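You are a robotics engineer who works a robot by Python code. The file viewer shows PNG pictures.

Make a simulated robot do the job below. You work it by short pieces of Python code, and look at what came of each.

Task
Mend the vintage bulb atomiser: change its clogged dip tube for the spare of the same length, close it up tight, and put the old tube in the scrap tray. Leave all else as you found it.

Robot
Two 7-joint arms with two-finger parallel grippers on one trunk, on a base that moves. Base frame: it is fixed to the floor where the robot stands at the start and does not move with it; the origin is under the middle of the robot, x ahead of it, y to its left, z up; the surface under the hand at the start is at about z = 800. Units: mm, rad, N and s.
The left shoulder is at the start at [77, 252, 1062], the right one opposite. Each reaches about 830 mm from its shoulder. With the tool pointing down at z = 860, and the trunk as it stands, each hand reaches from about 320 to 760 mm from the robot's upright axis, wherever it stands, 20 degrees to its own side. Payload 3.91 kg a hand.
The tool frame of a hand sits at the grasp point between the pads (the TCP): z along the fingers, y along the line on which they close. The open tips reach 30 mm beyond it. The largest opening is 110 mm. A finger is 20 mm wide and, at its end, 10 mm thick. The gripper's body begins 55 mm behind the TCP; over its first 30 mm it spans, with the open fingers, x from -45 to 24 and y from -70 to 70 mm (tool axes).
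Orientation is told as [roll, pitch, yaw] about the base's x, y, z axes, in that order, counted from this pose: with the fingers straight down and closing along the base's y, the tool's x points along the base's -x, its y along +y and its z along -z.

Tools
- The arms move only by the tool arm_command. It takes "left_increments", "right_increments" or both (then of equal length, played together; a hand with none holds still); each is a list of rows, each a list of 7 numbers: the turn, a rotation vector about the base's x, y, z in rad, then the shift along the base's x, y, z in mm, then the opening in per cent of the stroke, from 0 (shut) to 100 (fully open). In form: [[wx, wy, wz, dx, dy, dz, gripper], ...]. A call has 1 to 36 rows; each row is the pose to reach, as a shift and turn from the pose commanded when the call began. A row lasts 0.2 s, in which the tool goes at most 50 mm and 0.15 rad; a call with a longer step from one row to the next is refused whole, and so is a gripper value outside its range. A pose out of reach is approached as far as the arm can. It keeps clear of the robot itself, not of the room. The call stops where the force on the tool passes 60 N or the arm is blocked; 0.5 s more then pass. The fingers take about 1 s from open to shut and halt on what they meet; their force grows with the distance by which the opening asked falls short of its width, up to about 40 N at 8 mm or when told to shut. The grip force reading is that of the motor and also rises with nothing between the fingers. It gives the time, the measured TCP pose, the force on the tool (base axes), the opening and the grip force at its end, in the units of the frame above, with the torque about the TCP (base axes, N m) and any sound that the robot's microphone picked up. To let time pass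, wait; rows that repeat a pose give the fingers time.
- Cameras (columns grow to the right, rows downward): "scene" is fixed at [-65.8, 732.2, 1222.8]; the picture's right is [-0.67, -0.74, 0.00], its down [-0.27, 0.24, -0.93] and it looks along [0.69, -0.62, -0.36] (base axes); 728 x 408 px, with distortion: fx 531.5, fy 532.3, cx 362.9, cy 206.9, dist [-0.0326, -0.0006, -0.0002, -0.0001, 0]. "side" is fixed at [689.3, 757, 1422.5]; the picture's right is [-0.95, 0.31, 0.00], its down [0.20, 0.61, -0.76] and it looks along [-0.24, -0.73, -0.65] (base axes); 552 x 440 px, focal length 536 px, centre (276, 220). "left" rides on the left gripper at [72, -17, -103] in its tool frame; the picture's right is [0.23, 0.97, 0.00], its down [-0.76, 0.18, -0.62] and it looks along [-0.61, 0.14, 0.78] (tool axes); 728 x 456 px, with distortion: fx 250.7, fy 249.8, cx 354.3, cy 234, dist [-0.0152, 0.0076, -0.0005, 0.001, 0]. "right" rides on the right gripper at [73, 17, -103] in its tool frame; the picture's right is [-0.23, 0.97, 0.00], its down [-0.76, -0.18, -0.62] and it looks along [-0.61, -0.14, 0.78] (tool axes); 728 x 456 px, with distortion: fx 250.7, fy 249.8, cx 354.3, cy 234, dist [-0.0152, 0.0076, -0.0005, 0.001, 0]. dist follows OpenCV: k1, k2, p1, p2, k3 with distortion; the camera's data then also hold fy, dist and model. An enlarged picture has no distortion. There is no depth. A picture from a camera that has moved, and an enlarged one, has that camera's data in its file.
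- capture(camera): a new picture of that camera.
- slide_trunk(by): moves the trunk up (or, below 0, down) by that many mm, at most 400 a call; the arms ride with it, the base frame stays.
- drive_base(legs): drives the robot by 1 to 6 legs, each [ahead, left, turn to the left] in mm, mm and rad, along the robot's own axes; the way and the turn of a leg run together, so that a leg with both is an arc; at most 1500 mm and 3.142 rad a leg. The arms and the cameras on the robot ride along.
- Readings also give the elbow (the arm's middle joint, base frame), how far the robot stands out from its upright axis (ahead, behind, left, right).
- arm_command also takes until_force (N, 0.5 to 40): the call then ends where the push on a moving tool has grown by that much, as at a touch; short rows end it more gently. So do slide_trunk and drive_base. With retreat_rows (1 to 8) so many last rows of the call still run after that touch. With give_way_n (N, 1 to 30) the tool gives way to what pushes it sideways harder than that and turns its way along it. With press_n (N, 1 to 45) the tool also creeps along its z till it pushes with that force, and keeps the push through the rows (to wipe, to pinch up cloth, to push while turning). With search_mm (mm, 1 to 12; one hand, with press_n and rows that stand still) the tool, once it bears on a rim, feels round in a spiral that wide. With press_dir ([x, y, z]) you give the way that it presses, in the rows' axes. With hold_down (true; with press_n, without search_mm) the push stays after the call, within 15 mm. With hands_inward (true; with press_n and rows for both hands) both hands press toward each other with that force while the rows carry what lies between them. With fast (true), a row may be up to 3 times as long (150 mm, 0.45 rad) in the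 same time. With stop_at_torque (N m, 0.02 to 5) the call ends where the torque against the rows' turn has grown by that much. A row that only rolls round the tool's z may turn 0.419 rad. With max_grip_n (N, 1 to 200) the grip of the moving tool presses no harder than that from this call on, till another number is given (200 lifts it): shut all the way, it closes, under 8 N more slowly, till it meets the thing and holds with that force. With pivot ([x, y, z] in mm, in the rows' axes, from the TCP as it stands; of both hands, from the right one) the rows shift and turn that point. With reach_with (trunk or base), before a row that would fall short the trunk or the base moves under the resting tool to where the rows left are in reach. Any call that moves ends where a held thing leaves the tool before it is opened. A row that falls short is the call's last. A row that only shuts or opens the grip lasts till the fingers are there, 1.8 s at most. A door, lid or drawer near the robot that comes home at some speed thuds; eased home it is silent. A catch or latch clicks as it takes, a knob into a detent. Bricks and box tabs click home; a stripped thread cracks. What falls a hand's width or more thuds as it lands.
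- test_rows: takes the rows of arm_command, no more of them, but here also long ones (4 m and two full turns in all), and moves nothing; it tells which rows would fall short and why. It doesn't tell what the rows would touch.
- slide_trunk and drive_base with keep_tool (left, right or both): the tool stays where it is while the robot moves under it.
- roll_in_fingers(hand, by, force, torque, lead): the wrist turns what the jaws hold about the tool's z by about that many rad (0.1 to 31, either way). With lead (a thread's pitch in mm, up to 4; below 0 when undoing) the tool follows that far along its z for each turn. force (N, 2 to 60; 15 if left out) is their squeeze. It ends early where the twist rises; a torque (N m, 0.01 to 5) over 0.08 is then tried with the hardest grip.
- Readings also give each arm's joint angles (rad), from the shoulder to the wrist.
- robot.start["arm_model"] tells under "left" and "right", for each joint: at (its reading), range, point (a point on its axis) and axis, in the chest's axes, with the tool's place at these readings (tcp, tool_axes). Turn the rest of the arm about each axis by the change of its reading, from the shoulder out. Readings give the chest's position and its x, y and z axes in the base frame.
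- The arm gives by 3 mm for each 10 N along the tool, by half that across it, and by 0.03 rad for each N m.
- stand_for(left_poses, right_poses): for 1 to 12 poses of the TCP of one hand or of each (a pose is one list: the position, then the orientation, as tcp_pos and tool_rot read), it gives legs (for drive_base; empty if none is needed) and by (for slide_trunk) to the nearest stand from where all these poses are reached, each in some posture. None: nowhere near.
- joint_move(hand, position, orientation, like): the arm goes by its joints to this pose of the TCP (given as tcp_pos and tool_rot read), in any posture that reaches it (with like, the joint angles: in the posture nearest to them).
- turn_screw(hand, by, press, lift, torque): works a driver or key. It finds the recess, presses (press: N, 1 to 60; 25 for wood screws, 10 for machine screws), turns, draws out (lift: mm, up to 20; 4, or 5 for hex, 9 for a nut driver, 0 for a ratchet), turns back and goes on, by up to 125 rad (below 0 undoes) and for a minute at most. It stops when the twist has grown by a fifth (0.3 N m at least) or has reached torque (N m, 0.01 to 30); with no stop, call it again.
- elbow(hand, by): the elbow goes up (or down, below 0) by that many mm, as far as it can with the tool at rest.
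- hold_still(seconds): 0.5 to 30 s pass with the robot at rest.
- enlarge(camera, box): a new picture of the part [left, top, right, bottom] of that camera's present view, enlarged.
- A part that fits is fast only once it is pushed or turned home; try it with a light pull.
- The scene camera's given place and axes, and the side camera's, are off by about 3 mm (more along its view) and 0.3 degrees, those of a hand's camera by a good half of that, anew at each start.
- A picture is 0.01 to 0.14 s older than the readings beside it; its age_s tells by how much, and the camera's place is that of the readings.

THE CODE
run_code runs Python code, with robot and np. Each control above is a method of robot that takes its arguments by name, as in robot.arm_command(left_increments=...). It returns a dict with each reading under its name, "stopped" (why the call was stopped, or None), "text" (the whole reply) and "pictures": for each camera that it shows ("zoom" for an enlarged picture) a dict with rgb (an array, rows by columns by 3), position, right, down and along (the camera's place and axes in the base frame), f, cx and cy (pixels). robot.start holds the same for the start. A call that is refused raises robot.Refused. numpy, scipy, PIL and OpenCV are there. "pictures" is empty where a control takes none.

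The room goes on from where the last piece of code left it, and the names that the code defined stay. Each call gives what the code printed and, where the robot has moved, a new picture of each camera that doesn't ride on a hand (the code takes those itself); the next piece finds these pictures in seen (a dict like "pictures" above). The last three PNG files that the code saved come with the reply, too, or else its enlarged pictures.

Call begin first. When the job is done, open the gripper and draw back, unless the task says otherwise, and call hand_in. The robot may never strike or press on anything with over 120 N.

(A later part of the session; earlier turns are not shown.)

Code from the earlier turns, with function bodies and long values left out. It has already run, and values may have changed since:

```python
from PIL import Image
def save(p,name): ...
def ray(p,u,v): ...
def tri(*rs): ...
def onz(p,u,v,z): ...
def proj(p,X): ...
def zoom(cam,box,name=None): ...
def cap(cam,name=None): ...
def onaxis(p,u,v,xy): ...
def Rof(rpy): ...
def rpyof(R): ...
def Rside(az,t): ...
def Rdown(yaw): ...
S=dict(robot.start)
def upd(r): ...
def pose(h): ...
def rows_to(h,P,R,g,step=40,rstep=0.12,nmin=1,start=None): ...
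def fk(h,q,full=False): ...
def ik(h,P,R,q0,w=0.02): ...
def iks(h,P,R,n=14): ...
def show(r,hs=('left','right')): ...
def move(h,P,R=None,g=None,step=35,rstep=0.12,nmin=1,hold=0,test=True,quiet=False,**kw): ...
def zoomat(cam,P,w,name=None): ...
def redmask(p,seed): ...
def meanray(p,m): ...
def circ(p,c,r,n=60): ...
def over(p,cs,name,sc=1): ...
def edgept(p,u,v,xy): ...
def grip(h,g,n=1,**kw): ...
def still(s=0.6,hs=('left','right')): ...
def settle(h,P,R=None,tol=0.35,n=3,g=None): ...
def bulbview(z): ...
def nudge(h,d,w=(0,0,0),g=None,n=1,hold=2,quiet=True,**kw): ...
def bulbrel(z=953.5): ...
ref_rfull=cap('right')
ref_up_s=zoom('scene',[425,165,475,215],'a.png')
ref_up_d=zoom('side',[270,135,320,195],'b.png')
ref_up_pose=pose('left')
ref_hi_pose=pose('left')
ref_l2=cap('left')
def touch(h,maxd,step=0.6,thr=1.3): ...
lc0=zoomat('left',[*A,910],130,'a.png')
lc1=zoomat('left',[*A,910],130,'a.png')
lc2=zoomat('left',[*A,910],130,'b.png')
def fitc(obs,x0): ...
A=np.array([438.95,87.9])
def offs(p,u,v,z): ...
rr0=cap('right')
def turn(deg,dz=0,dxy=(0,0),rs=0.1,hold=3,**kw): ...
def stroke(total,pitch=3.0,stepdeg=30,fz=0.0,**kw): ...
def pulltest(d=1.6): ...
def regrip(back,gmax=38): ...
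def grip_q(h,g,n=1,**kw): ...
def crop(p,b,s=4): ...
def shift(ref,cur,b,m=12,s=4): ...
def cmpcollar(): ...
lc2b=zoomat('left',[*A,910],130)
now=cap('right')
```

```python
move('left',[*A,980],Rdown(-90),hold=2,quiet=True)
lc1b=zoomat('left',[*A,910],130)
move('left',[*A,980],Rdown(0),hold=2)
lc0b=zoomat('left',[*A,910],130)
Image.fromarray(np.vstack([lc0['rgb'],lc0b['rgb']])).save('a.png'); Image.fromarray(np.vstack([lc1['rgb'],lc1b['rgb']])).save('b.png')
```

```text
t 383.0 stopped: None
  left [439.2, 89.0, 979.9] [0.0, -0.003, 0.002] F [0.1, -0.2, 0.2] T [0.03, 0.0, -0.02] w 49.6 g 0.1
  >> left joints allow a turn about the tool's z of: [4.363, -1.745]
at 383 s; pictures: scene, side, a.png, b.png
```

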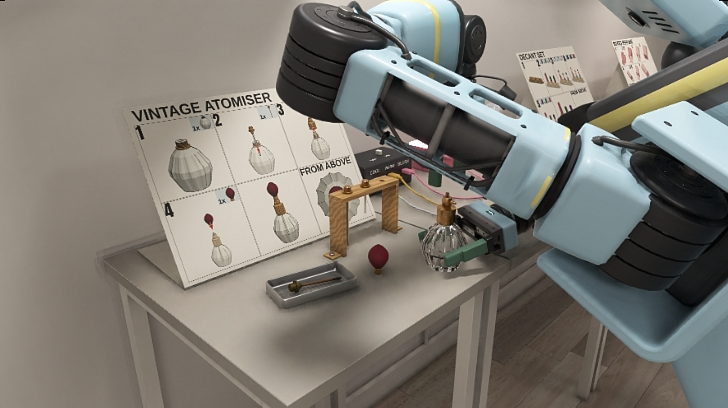

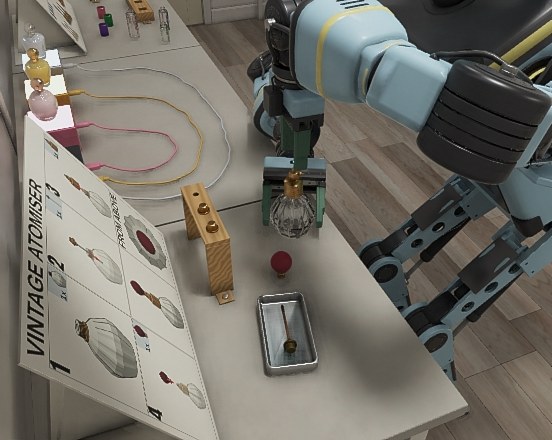

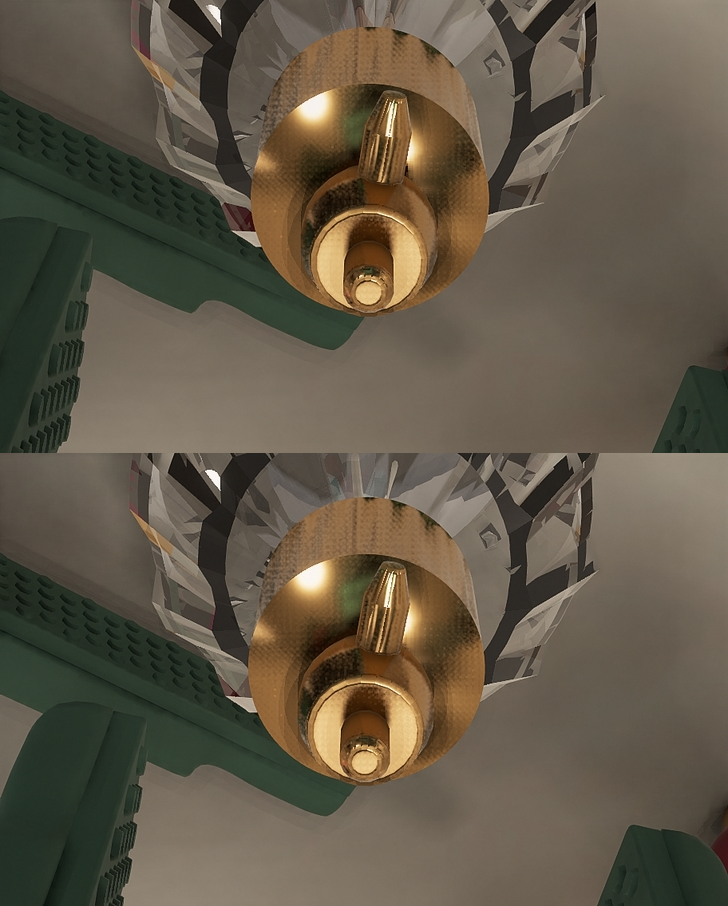

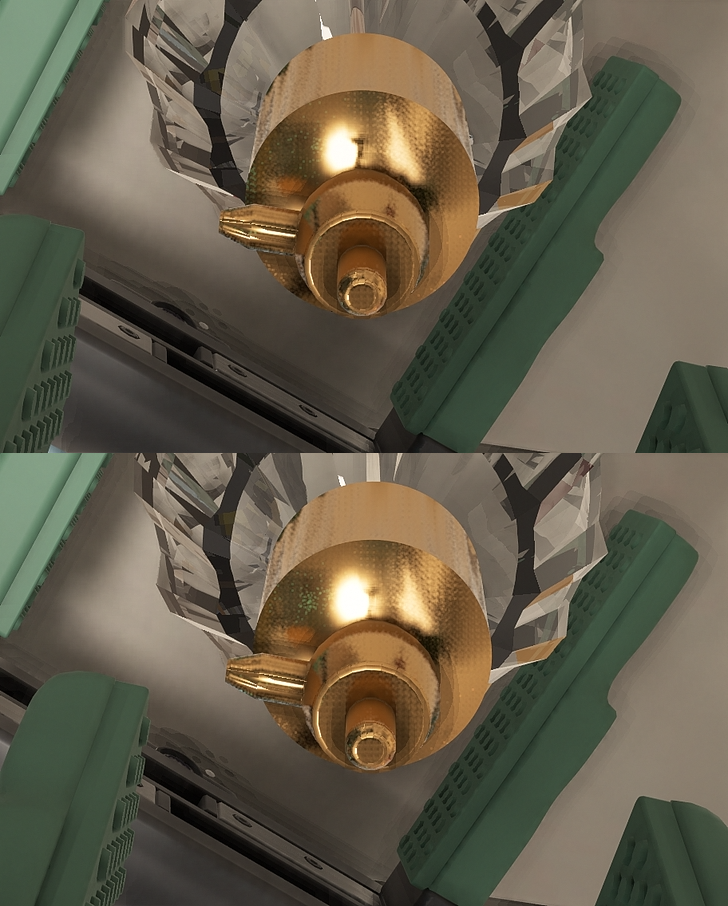

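```python
sp,e=tri(ray(lc0b,365,762-453),ray(lc1b,370,750-453),ray(lc2b,368,748-453)); print('spigot',sp,e)
def ang(p,a,b,z): d=onz(p,*a,z)-onz(p,*b,z); return round(np.degrees(np.arctan2(d[1],d[0])),1)
print('facets old',ang(lc0,(605,96),(131,50),838),ang(lc1,(591,93),(124,47),838))
print('facets new',ang(lc0b,(599,571-453),(130,510-453),838),ang(lc1b,(607,552-453),(134,489-453),838))
def noz(p,n,s): d=onz(p,*n,914)-onz(p,*s,929.3); return round(np.degrees(np.arctan2(d[1],d[0]))%360,1)
print('nozzle old',noz(lc0,(395,93),(368,292)),noz(lc1,(220,222),(362,298)),noz(lc2,(335,369),(361,295)))
print('nozzle new',noz(lc0b,(394,564-453),(365,762-453)),noz(lc1b,(226,672-453),(370,750-453)),noz(lc2b,(339,821-453),(368,748-453)))
```

```text
spigot [439.76  88.23 930.78] [0.41, 0.42, 0.03]
facets old 97.7 7.4
facets new 96.0 5.9
nozzle old 183.2 182.8 184.1
nozzle new 182.6 183.3 183.3
at 383 s; pictures: none, as the robot has not moved
```

```python
A=np.array([439.3,88.0])
move('left',[*A,916],Rdown(-10.4),g=44,step=10,hold=3,until_force=4)
grip_q('left',33,1); grip_q('left',0,3,max_grip_n=7); grip('left',0,4,max_grip_n=200)
F=np.array(upd(robot.hold_still(seconds=1))['left_contact_force']); print(F)
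nudge('left',[F[0]*0.15,F[1]*0.15,0],hold=3,quiet=False)
t0=zoom('left',[270,140,440,260])
for i in range(12):
    r=turn(-0.7,0,hold=4,stop_at_torque=0.3)
    tq=(S['left_wrist_torque'][2]-S['right_wrist_torque'][2])/2
    if r['stopped'] or tq>0.31: break
still(1.5)
t1=zoom('left',[270,140,440,260]); Image.fromarray(np.vstack([t0['rgb'],t1['rgb']])).save('a.png')
```

```text
t 386.4 stopped: None
  left [439.8, 87.6, 915.4] [0.0, 0.002, -0.187] F [-0.4, 0.3, 0.1] T [-0.03, 0.01, 0.04] w 49.6 g 0.0
  >> left joints allow a turn about the tool's z of: [4.189, -1.92]
t 389.0 stopped: None
  left [439.9, 87.4, 914.6] [0.0, 0.002, -0.188] F [0.0, -0.9, 0.3] T [0.01, 0.04, 0.02] w 29.0 g 38.9
  >> left joints allow a turn about the tool's z of: [4.189, -1.92]
[-0.5  0.2  0.1]
t 390.9 stopped: None
  left [439.9, 87.4, 914.6] [0.0, 0.002, -0.188] F [-0.6, -0.6, 0.2] T [0.03, 0.0, -0.01] w 29.0 g 38.5
  >> left joints allow a turn about the tool's z of: [4.189, -1.92]
yaw -10.9 [440.0, 87.4, 914.7] F [-0.9, 0.4, 0.7] T [-0.01, 0.01, 0.13] w 29.0 | R F [-0.6, 1.3, 0.1] T [-0.01, -0.07, -0.11] []
yaw -11.5 [440.2, 87.5, 914.7] F [0.4, -2.8, -2.1] T [-0.06, 0.01, 0.35] w 29.0 | R F [-0.9, 1.5, 0.3] T [-0.08, -0.07, -0.36] []
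t 396.2 stopped: None
  left [440.2, 87.6, 914.7] [-0.001, 0.003, -0.201] F [0.4, -1.0, -1.0] T [0.02, 0.01, 0.33] w 29.0 g 38.6
  right [437.0, 81.0, 840.1] [0.019, 1.325, -1.933] F [0.0, 1.3, 0.2] T [-0.08, -0.06, -0.36] w 79.3 g 31.2
at 396 s; pictures: scene, side, a.png
```

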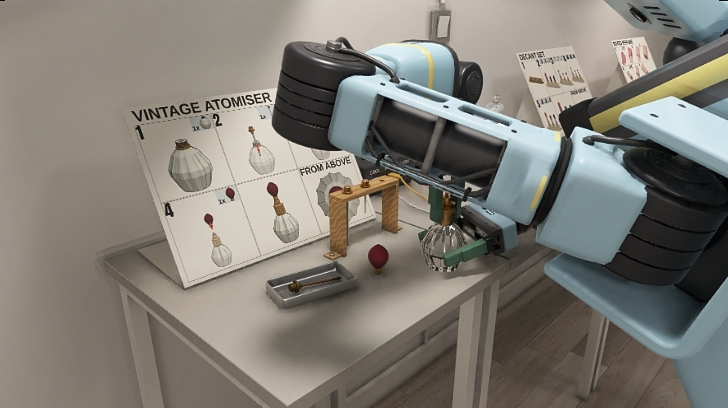

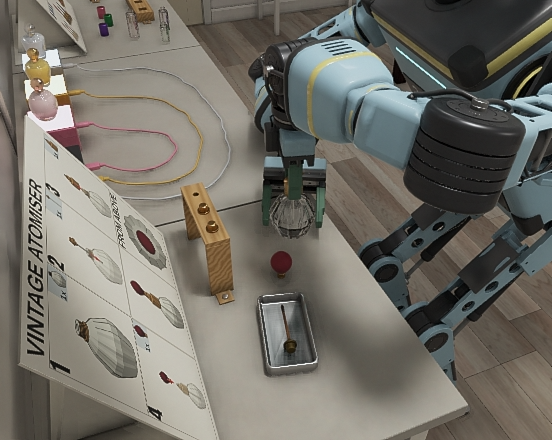

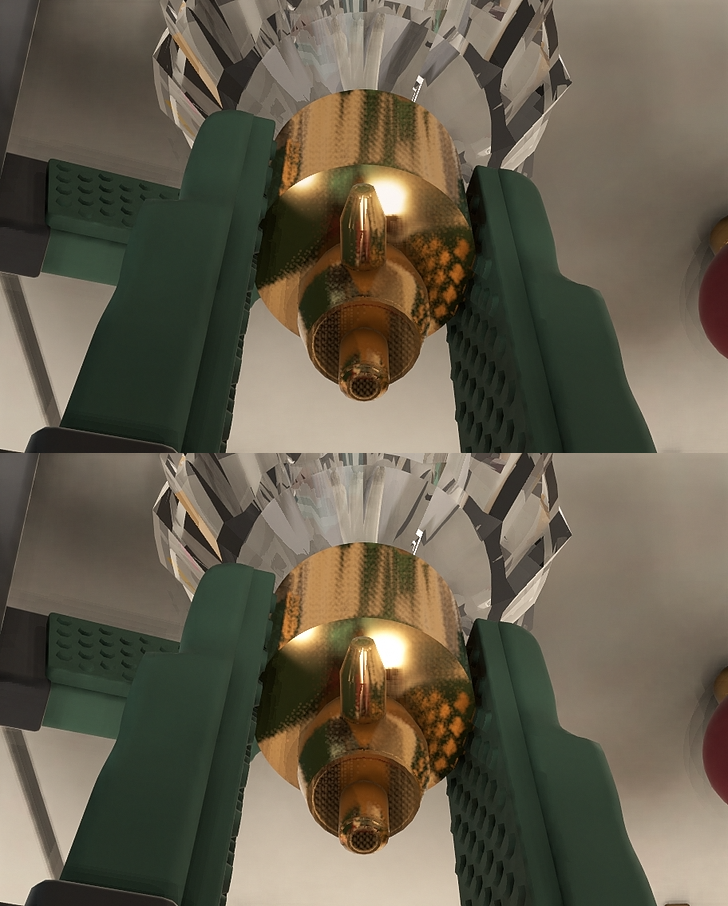

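```python
turn(0.9,0,hold=3)
grip('left',48,2)
nudge('left',[0,0,70],n=4)
move('left',[494.4,189,985],Rdown(0),g=52,quiet=True)
move('left',[494.4,189,900],Rdown(0),step=20,hold=2,quiet=True)
X,e=bulbrel(830.7); print(X,e)
nudge('left',[e[0],e[1],-(S['left_tcp_pos'][2]-844.5)],n=7,hold=3,quiet=False,until_force=3)
for i in range(4):
    X,e=bulbrel(830.7); print(S['left_tcp_pos'],S['left_tool_rot'],X,e)
    if np.linalg.norm(e[:2])<0.45: break
    nudge('left',[e[0]*0.8,e[1]*0.8,0],hold=3)
now=cap('left'); Image.fromarray(np.hstack([crop(ref_l2,[280,130,430,260],4),crop(now,[280,130,430,260],4)])).save('a.png')
zoomat('scene',[500,195,830],90,'c.png')
```

```text
yaw -11.1 [440.0, 87.6, 914.7] F [-0.6, -1.2, -0.2] T [-0.03, 0.03, 0.08] w 29.0 | R F [0.5, 1.5, 0.5] T [-0.02, -0.09, -0.09] []
t 398.5 stopped: None
  left [439.8, 87.7, 915.3] [0.0, 0.001, -0.193] F [0.4, -0.7, -0.3] T [0.01, 0.02, 0.0] w 53.3 g 0.1
  >> left joints allow a turn about the tool's z of: [4.189, -1.92]
[493.14 189.26 830.7 ] [-1.99 -1.04  0.  ]
t 405.8 stopped: None
  left [492.0, 188.4, 844.8] [0.003, 0.001, 0.003] F [-1.0, -0.3, -0.5] T [0.05, -0.04, -0.04] w 57.1 g 0.1
  >> left joints allow a turn about the tool's z of: [4.014, -1.745]
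[492.0, 188.4, 844.8] [0.003, 0.001, 0.003] [492.95 189.91 830.7 ] [0.96 1.47 0.  ]
[493.7, 190.6, 845.6] [0.003, 0.001, 0.003] [492.68 189.39 830.7 ] [-1.   -1.25  0.  ]
[493.6, 189.8, 845.2] [0.003, 0.001, 0.003] [492.98 188.9  830.7 ] [-0.61 -0.94  0.  ]
[493.0, 190.1, 845.1] [0.003, 0.001, 0.003] [493.92 189.76 830.7 ] [ 0.94 -0.38  0.  ]
at 409 s; pictures: scene, side, a.png, c.png
```

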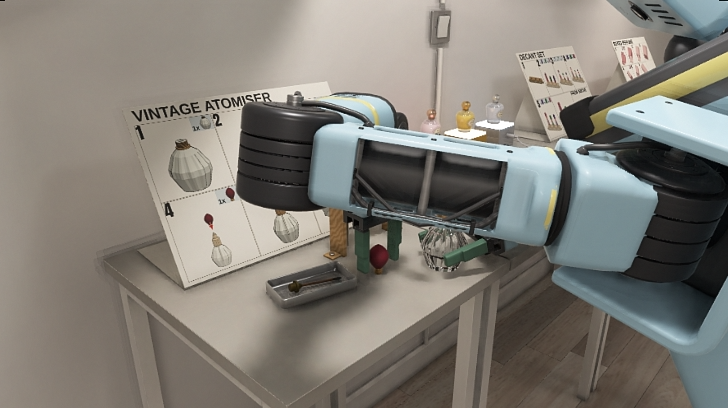

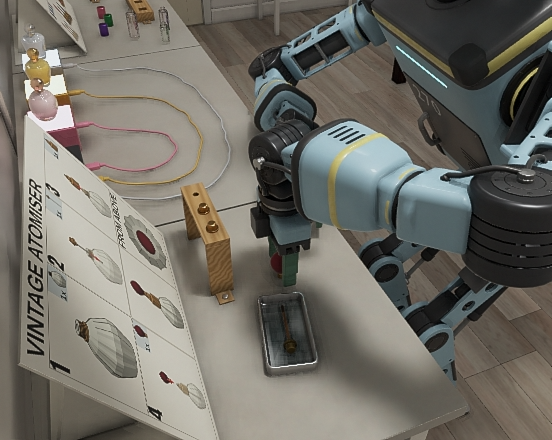

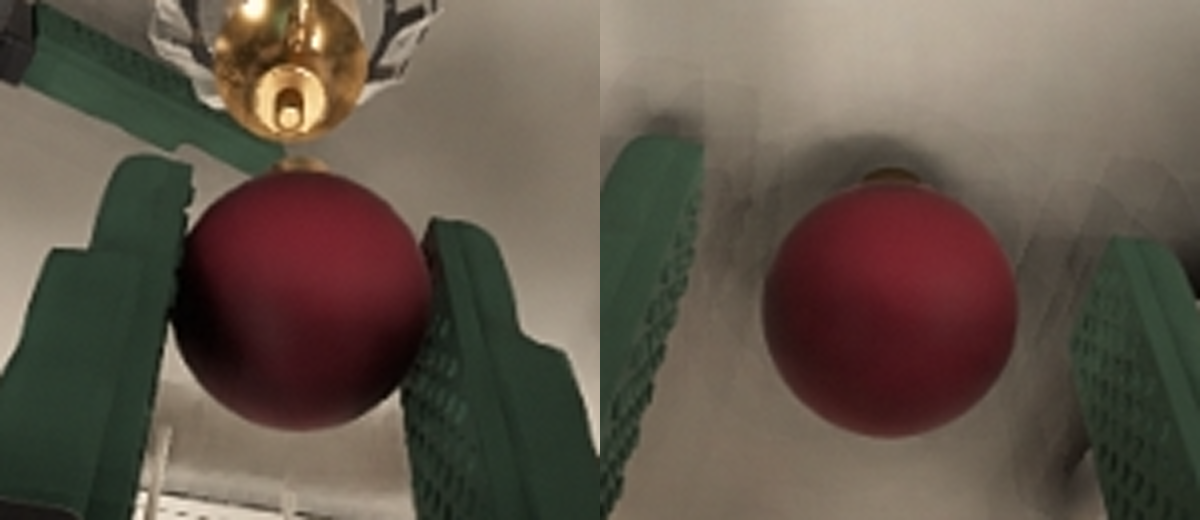

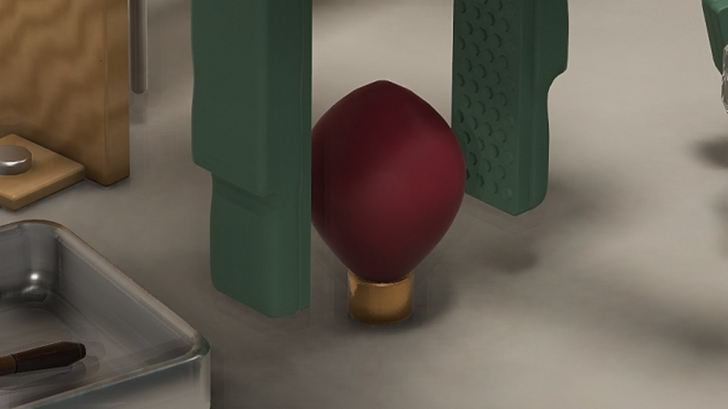

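```python
def bcen(p):
    a=crop(p,[300,150,410,260],4); m=redmask({'rgb':a},(220,220)); v,u=np.nonzero(m)
    return np.array([(u.min()+u.max())/8+300,(v.min()+v.max())/8+150]),(u.max()-u.min())/4,(v.max()-v.min())/4
c0=np.array([280+300/4,130+300/4]); print(c0,bcen(ref_l2))
for i in range(8):
    now=cap('left'); c,wd,ht=bcen(now); d=onz(now,*c,830.7)-onz(now,*c0,830.7); print(c,wd,ht,d,S['left_tcp_pos'])
    if abs(d[1])<0.25 and abs(d[0])<0.7: break
    nudge('left',[np.clip(d[0]*0.45,-0.5,0.5),np.clip(d[1]*0.5,-0.45,0.45),0],hold=3)
```

```text
[355. 205.] (array([357.62, 205.12]), np.float64(59.25), np.float64(61.75))
[353.5  207.38] 60.5 61.75 [ 1.7  -0.45  0.  ] [493.0, 190.2, 845.1]
[354.75 206.  ] 61.5 61.0 [0.65 0.02 0.  ] [493.3, 187.7, 845.7]
at 410 s; pictures: scene, side
```

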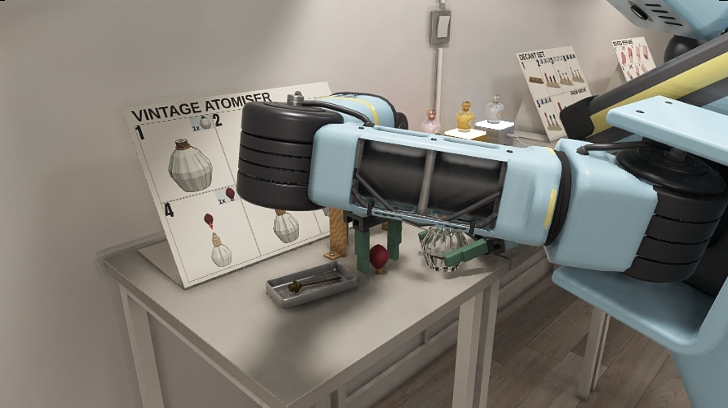

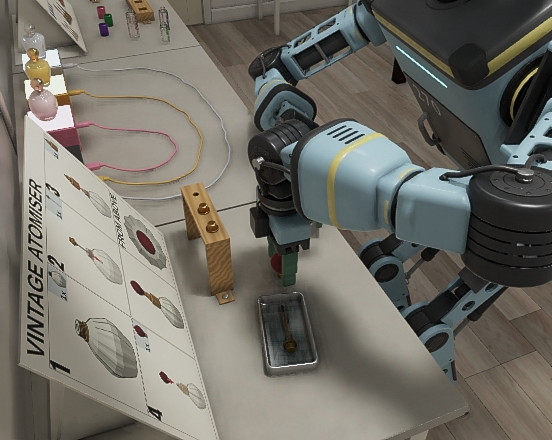

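```python
grip('left',35,2)
now=cap('left'); Image.fromarray(np.hstack([crop(ref_l2,[300,150,410,260],6),crop(now,[300,150,410,260],6)])).save('a.png')
X,e=bulbrel(830.7); print(e)
zoomat('left',[493,189,830],120,'b.png')
```

```text
t 411.3 stopped: None
  left [493.3, 187.6, 845.7] [0.003, 0.001, 0.003] F [-0.1, -0.7, 0.4] T [0.0, -0.02, 0.0] w 38.2 g 0.1
  >> left joints allow a turn about the tool's z of: [4.014, -1.745]
[-1.75  2.31  0.  ]
at 411 s; pictures: scene, side, a.png, b.png
```

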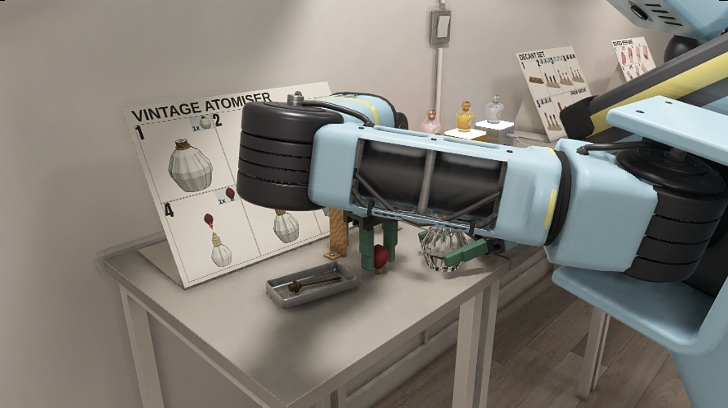

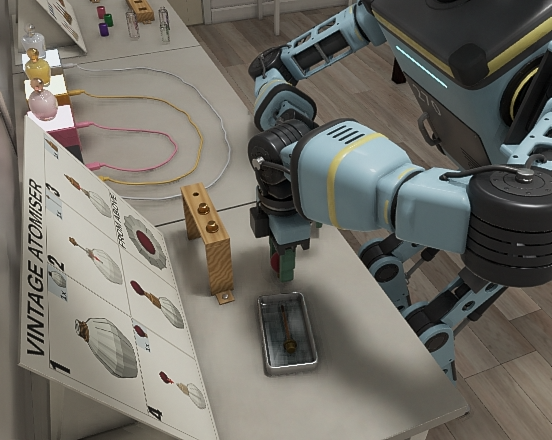

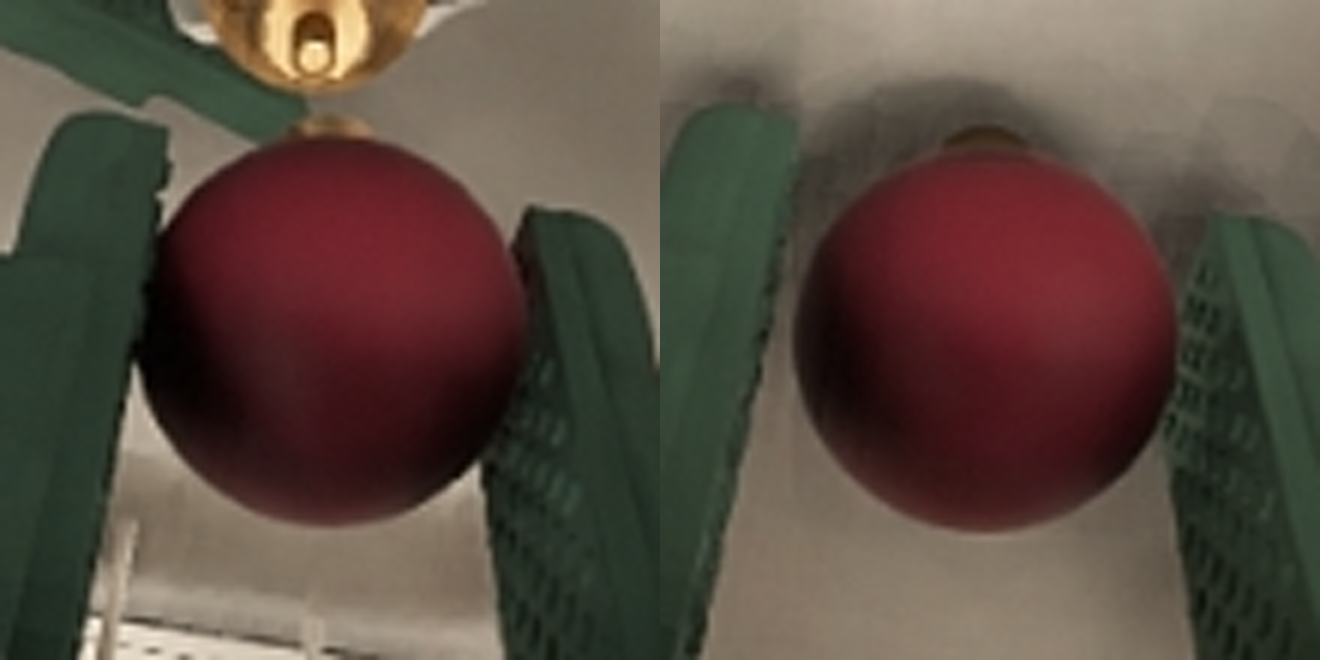

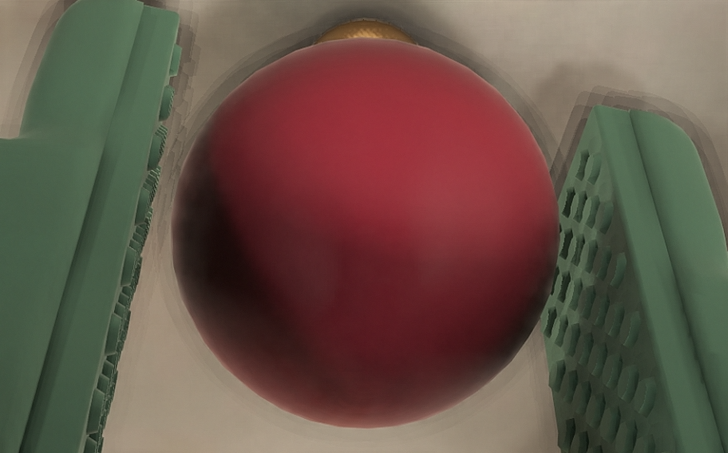

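```python
grip_q('left',0,3,max_grip_n=5); grip('left',0,4,max_grip_n=35)
nudge('left',[0,0,15],n=3)
move('left',[493,189,1007],Rdown(0),quiet=True,step=30)
move('left',[440,88.4,1007.5],Rdown(0),step=25,hold=3)
now=cap('left'); Image.fromarray(np.hstack([crop(ref_l2,[300,125,410,255],6),crop(now,[300,125,410,255],6)])).save('a.png')
print(ref_hi_pose[0],ref_up_pose[0])
move('left',[440,88.4,983],Rdown(0),step=6,hold=3,until_force=3)
def cmpbulb():
    s_=zoom('scene',[425,165,475,215]); d_=zoom('side',[270,135,320,195])
    Image.fromarray(np.hstack([crop(ref_up_s,[240,100,440,360],3),crop(s_,[240,100,440,360],3)])).save('b.png')
    Image.fromarray(np.hstack([crop(ref_up_d,[180,120,380,340],3),crop(d_,[180,120,380,340],3)])).save('c.png')
    return s_,d_
s_,d_=cmpbulb()
```

```text
t 413.4 stopped: None
  left [493.3, 187.6, 845.7] [0.003, 0.001, 0.003] F [-1.0, 0.1, 0.3] T [0.01, 0.0, 0.01] w 32.6 g 28.1
  >> left joints allow a turn about the tool's z of: [4.014, -1.745]
t 417.7 stopped: None
  left [440.1, 88.0, 1008.0] [-0.003, 0.005, 0.006] F [0.9, -0.1, 0.9] T [0.06, -0.01, 0.03] w 32.6 g 28.3
  >> left joints allow a turn about the tool's z of: [4.538, -1.745]
[ 438.8   89.1 1007.6] [439.5  89.2 982.4]
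t 419.5 stopped: None
  left [439.0, 87.8, 983.1] [-0.004, -0.005, -0.001] F [-0.7, 0.1, -0.2] T [0.01, -0.04, -0.03] w 32.6 g 28.6
  >> left joints allow a turn about the tool's z of: [4.363, -1.745]
at 420 s; pictures: scene, side, a.png, b.png, c.png
```

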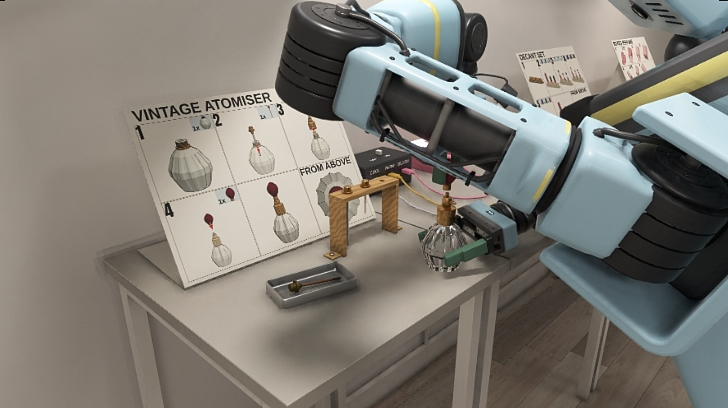

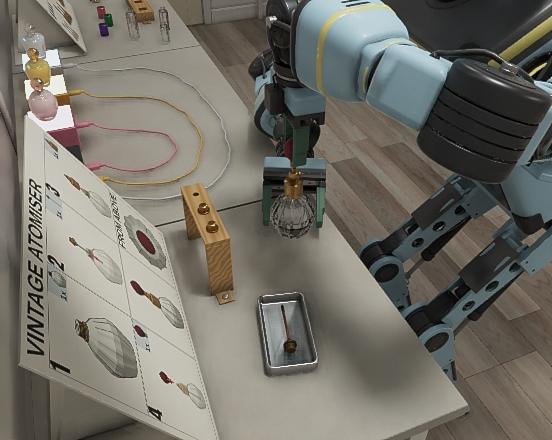

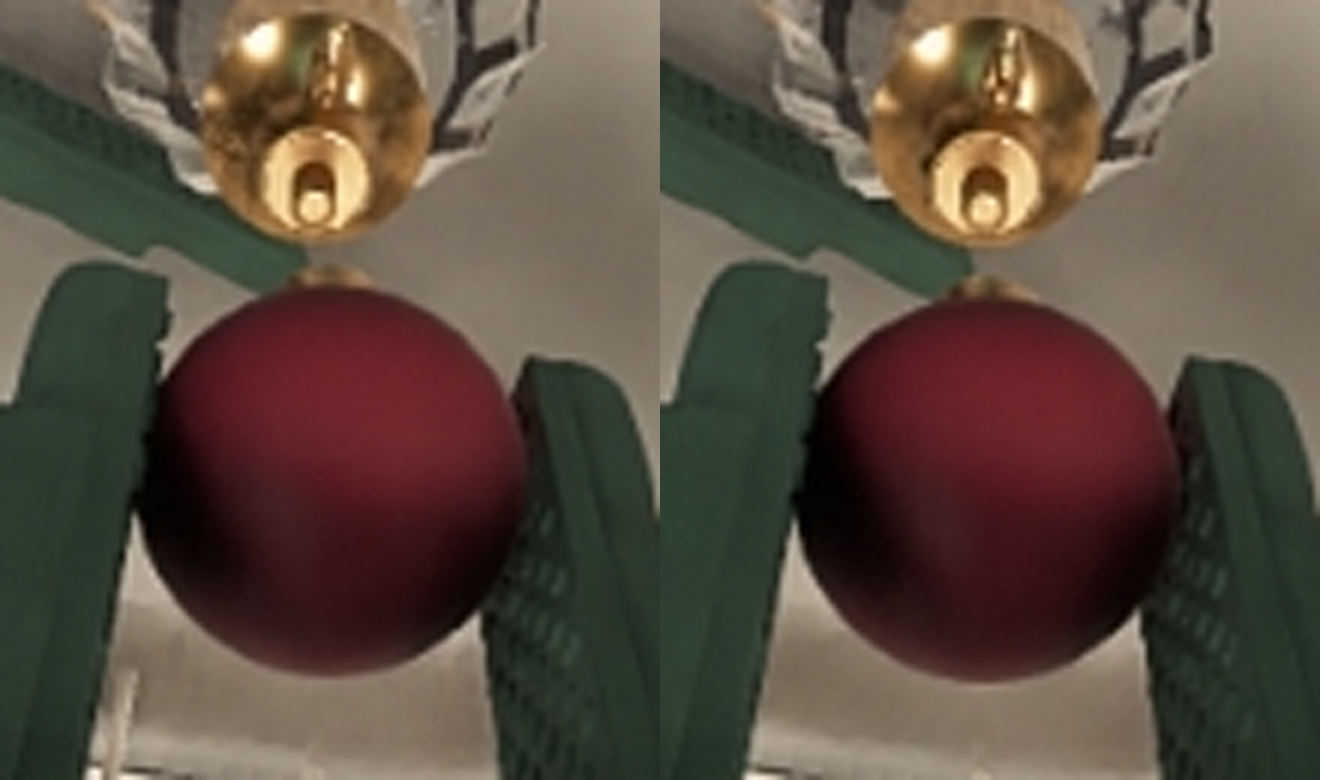

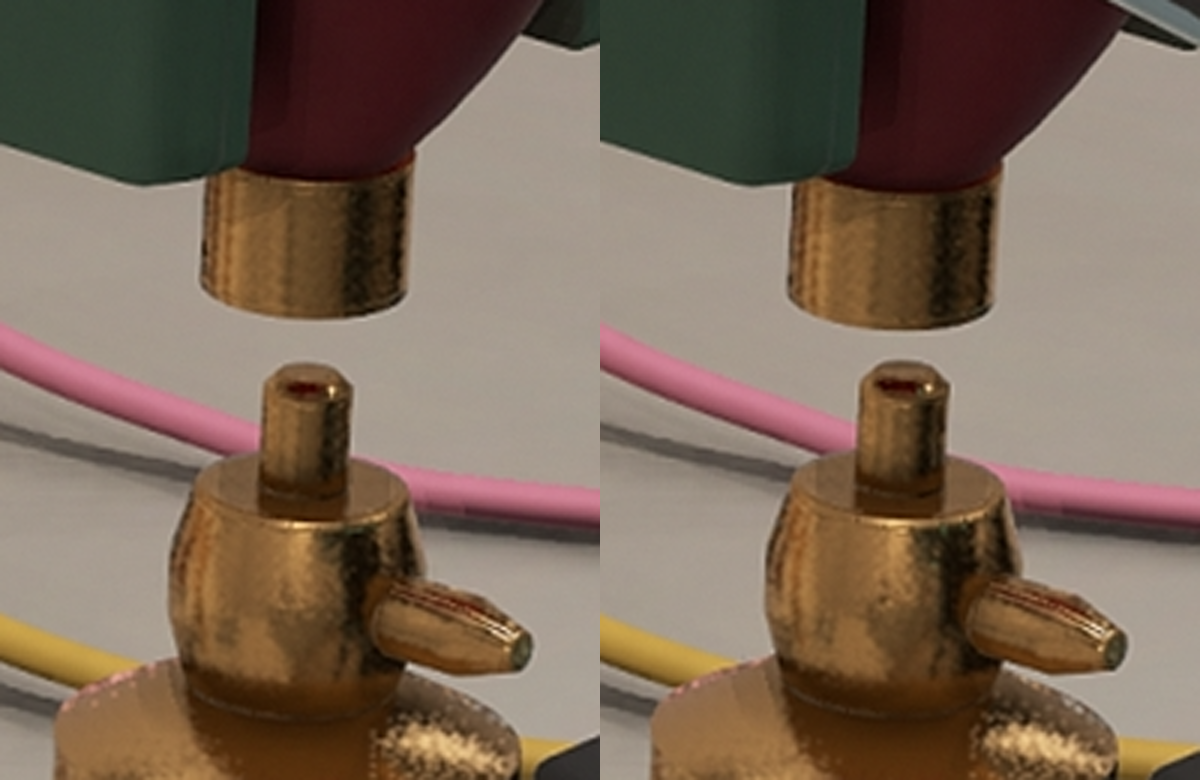

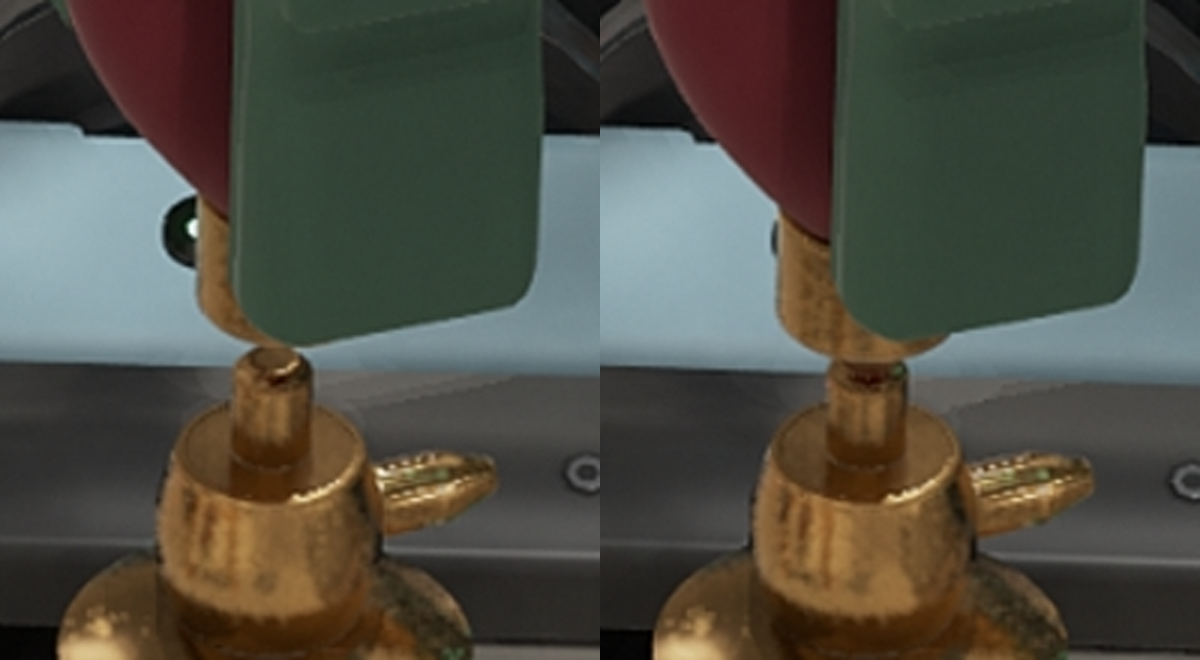

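```python
nudge('left',[-0.5,-0.9,-2.5],n=2,hold=3,quiet=False)
s_,d_=cmpbulb()
```

```text
t 420.6 stopped: None
  left [438.6, 87.1, 980.1] [-0.002, -0.005, -0.001] F [0.5, -1.7, -0.9] T [-0.02, -0.02, 0.0] w 32.6 g 28.8
  >> left joints allow a turn about the tool's z of: [4.363, -1.745]
at 421 s; pictures: scene, side, b.png, c.png
```

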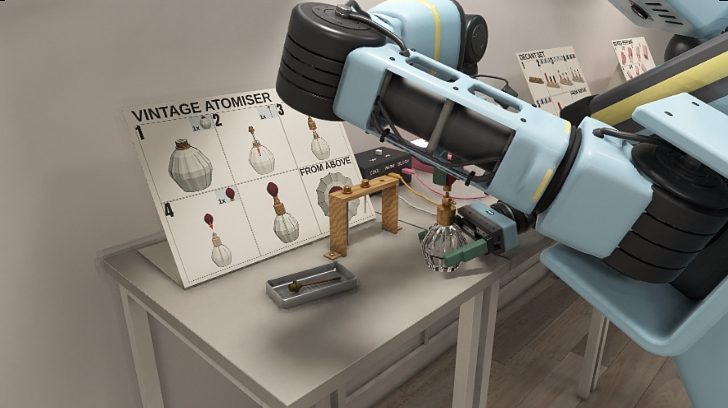

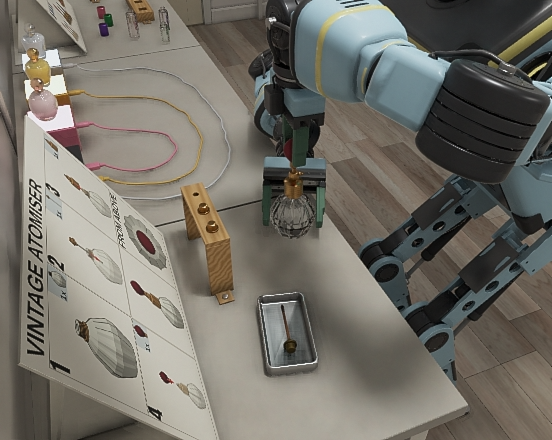

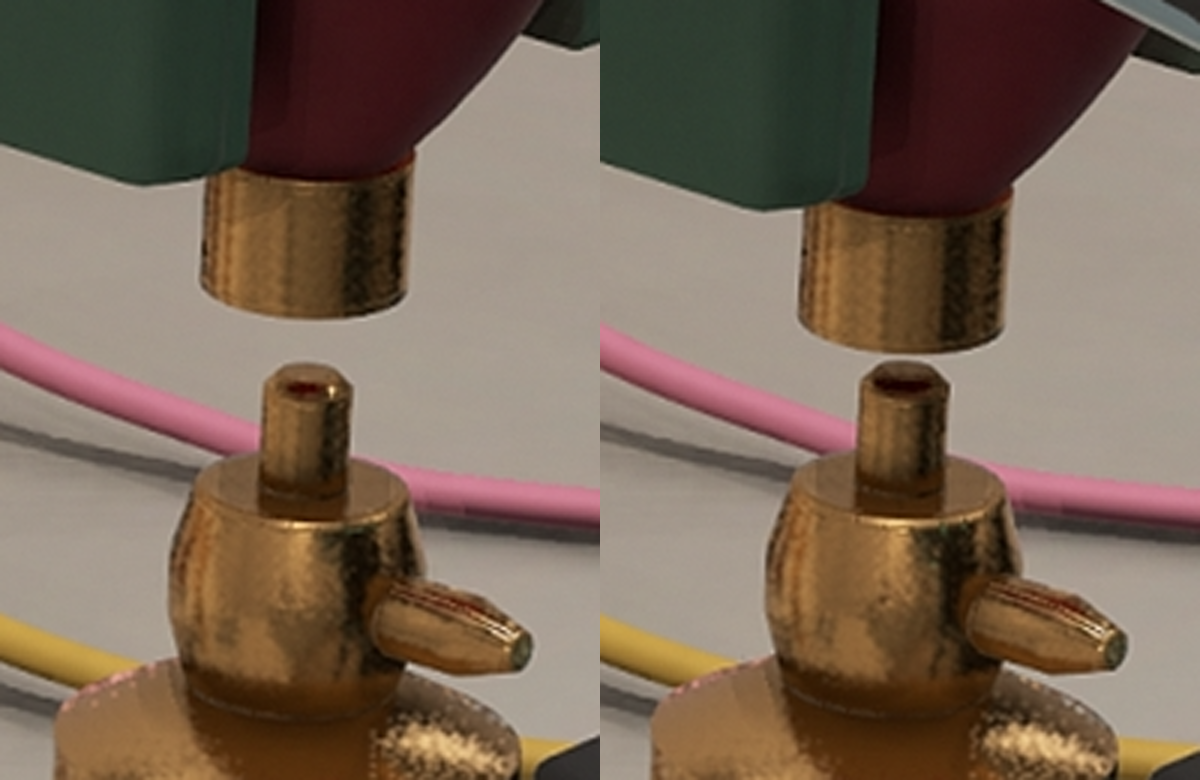

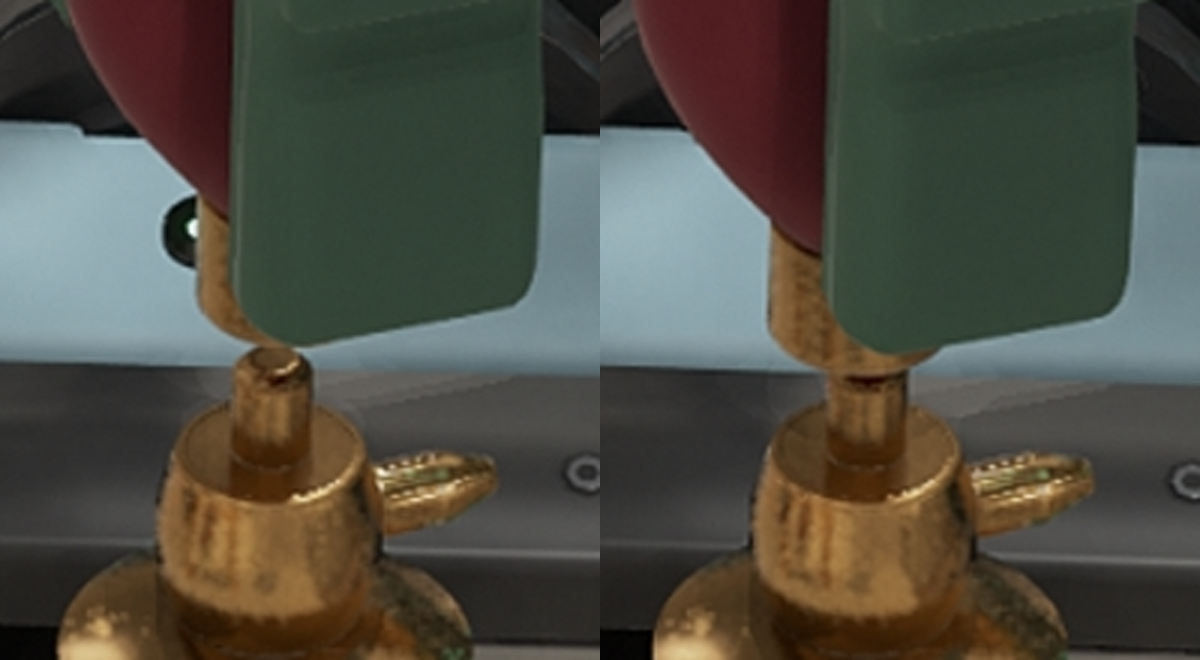

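```python
nudge('left',[-0.7,0.1,-1.5],n=2,hold=3,quiet=False)
touch('left',12,step=1.0,thr=3.0)
s_,d_=cmpbulb()
zoom('right',[220,0,400,113],'a.png')
```

```text
t 421.7 stopped: None
  left [437.8, 88.6, 978.9] [-0.002, -0.005, -0.001] F [-0.2, 0.4, 0.2] T [-0.02, 0.01, -0.01] w 32.6 g 28.4
  >> left joints allow a turn about the tool's z of: [4.363, -1.745]
  z [438.4, 86.2, 977.8] dF [-0.2 -1.4 -0.4]
  z [438.2, 87.6, 976.9] dF [-1.  -1.2  0. ]
  z [438.9, 87.2, 977.0] dF [ 0.3 -1.3  0.7]
  z [437.2, 89.1, 974.3] dF [-0.9  0.1  0.6]
  z [438.1, 88.6, 974.7] dF [ 0.4 -1.1 -0.3]
  z [438.9, 86.3, 973.0] dF [ 0.4 -1.1  0.4]
  z [438.9, 86.3, 973.0] dF [ 0.  -0.1 -0.9]
  z [439.1, 88.3, 970.4] dF [ 0.2 -1.   0.9]
  z [436.8, 86.8, 969.0] dF [-0.8 -0.7 -0.5]
  z [436.9, 86.6, 968.7] dF [ 0.8 -2.3  1.9]
  z [436.9, 86.5, 968.7] dF [ 0.7 -1.2  4.7]
at 432 s; pictures: scene, side, b.png, c.png, a.png
```

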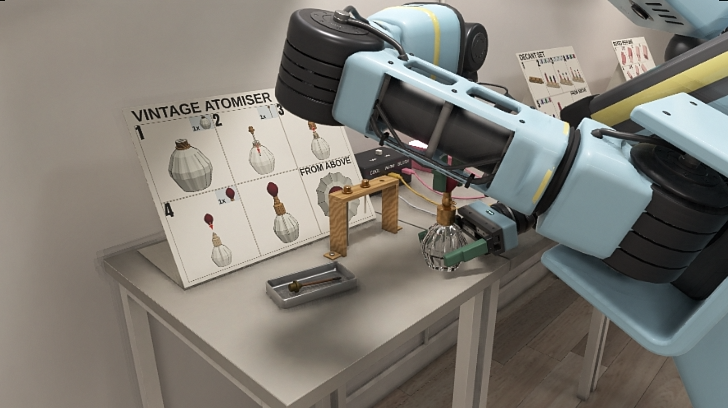

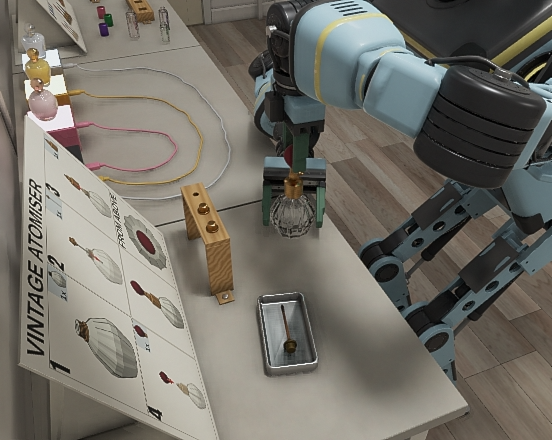

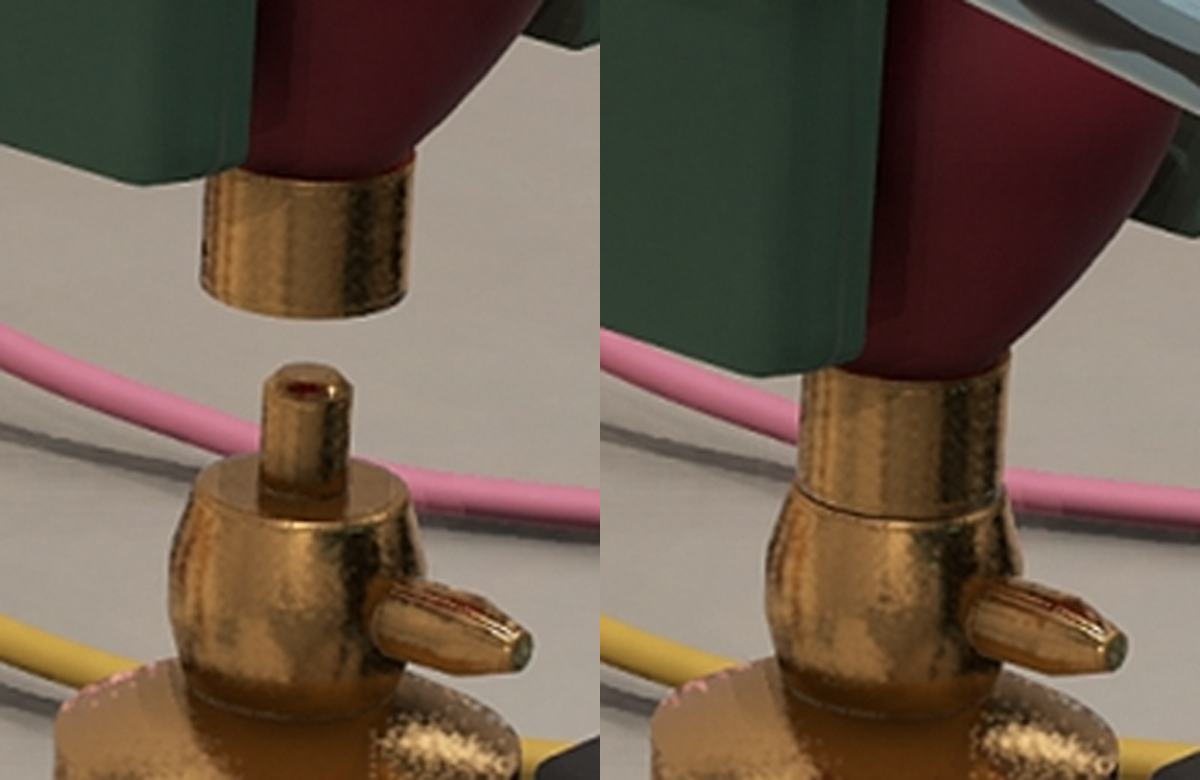

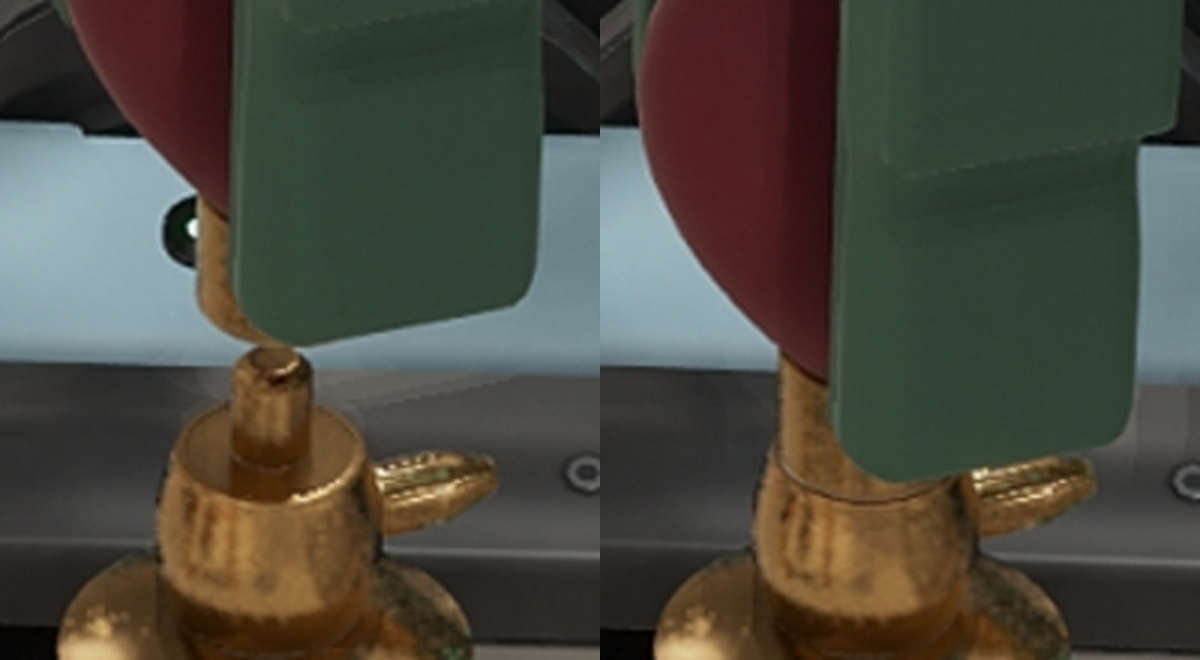

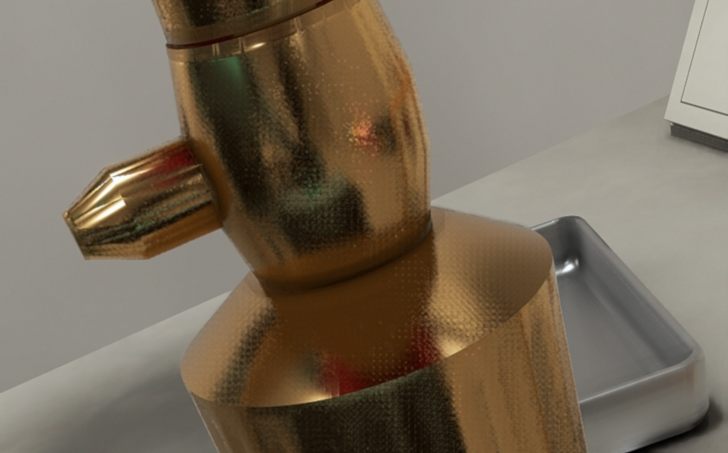

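```python
for i in range(7):
    r=nudge('left',[0,0,-1.0],hold=3)
    hd=[l for l in r['text'].split('\n') if 'heard' in l]
    print(S['left_tcp_pos'],S['left_contact_force'],S['left_wrist_torque'],S['left_width'],hd)
    if hd or S['left_contact_force'][2]>17: break
s_,d_=cmpbulb()
zoom('right',[220,0,400,113],'a.png')
```

```text
[436.9, 86.4, 968.7] [0.3, 0.1, 8.0] [0.12, 0.03, -0.01] 32.6 []
[436.9, 86.4, 968.7] [0.4, -0.5, 9.6] [0.16, -0.01, -0.02] 32.6 []
[436.7, 86.6, 968.7] [1.1, -0.6, 10.7] [0.14, -0.03, -0.06] 32.6 []
[436.8, 86.4, 968.7] [1.0, 0.5, 13.4] [0.19, 0.04, -0.04] 32.6 []
[436.6, 86.5, 968.7] [1.1, -0.6, 15.6] [0.12, -0.03, -0.04] 32.6 []
[436.6, 86.5, 968.7] [1.3, -0.4, 14.6] [0.13, -0.01, 0.0] 32.6 []
[436.6, 86.5, 968.6] [1.4, -0.7, 20.2] [0.17, -0.01, -0.04] 32.6 []
at 439 s; pictures: scene, side, b.png, c.png, a.png
```

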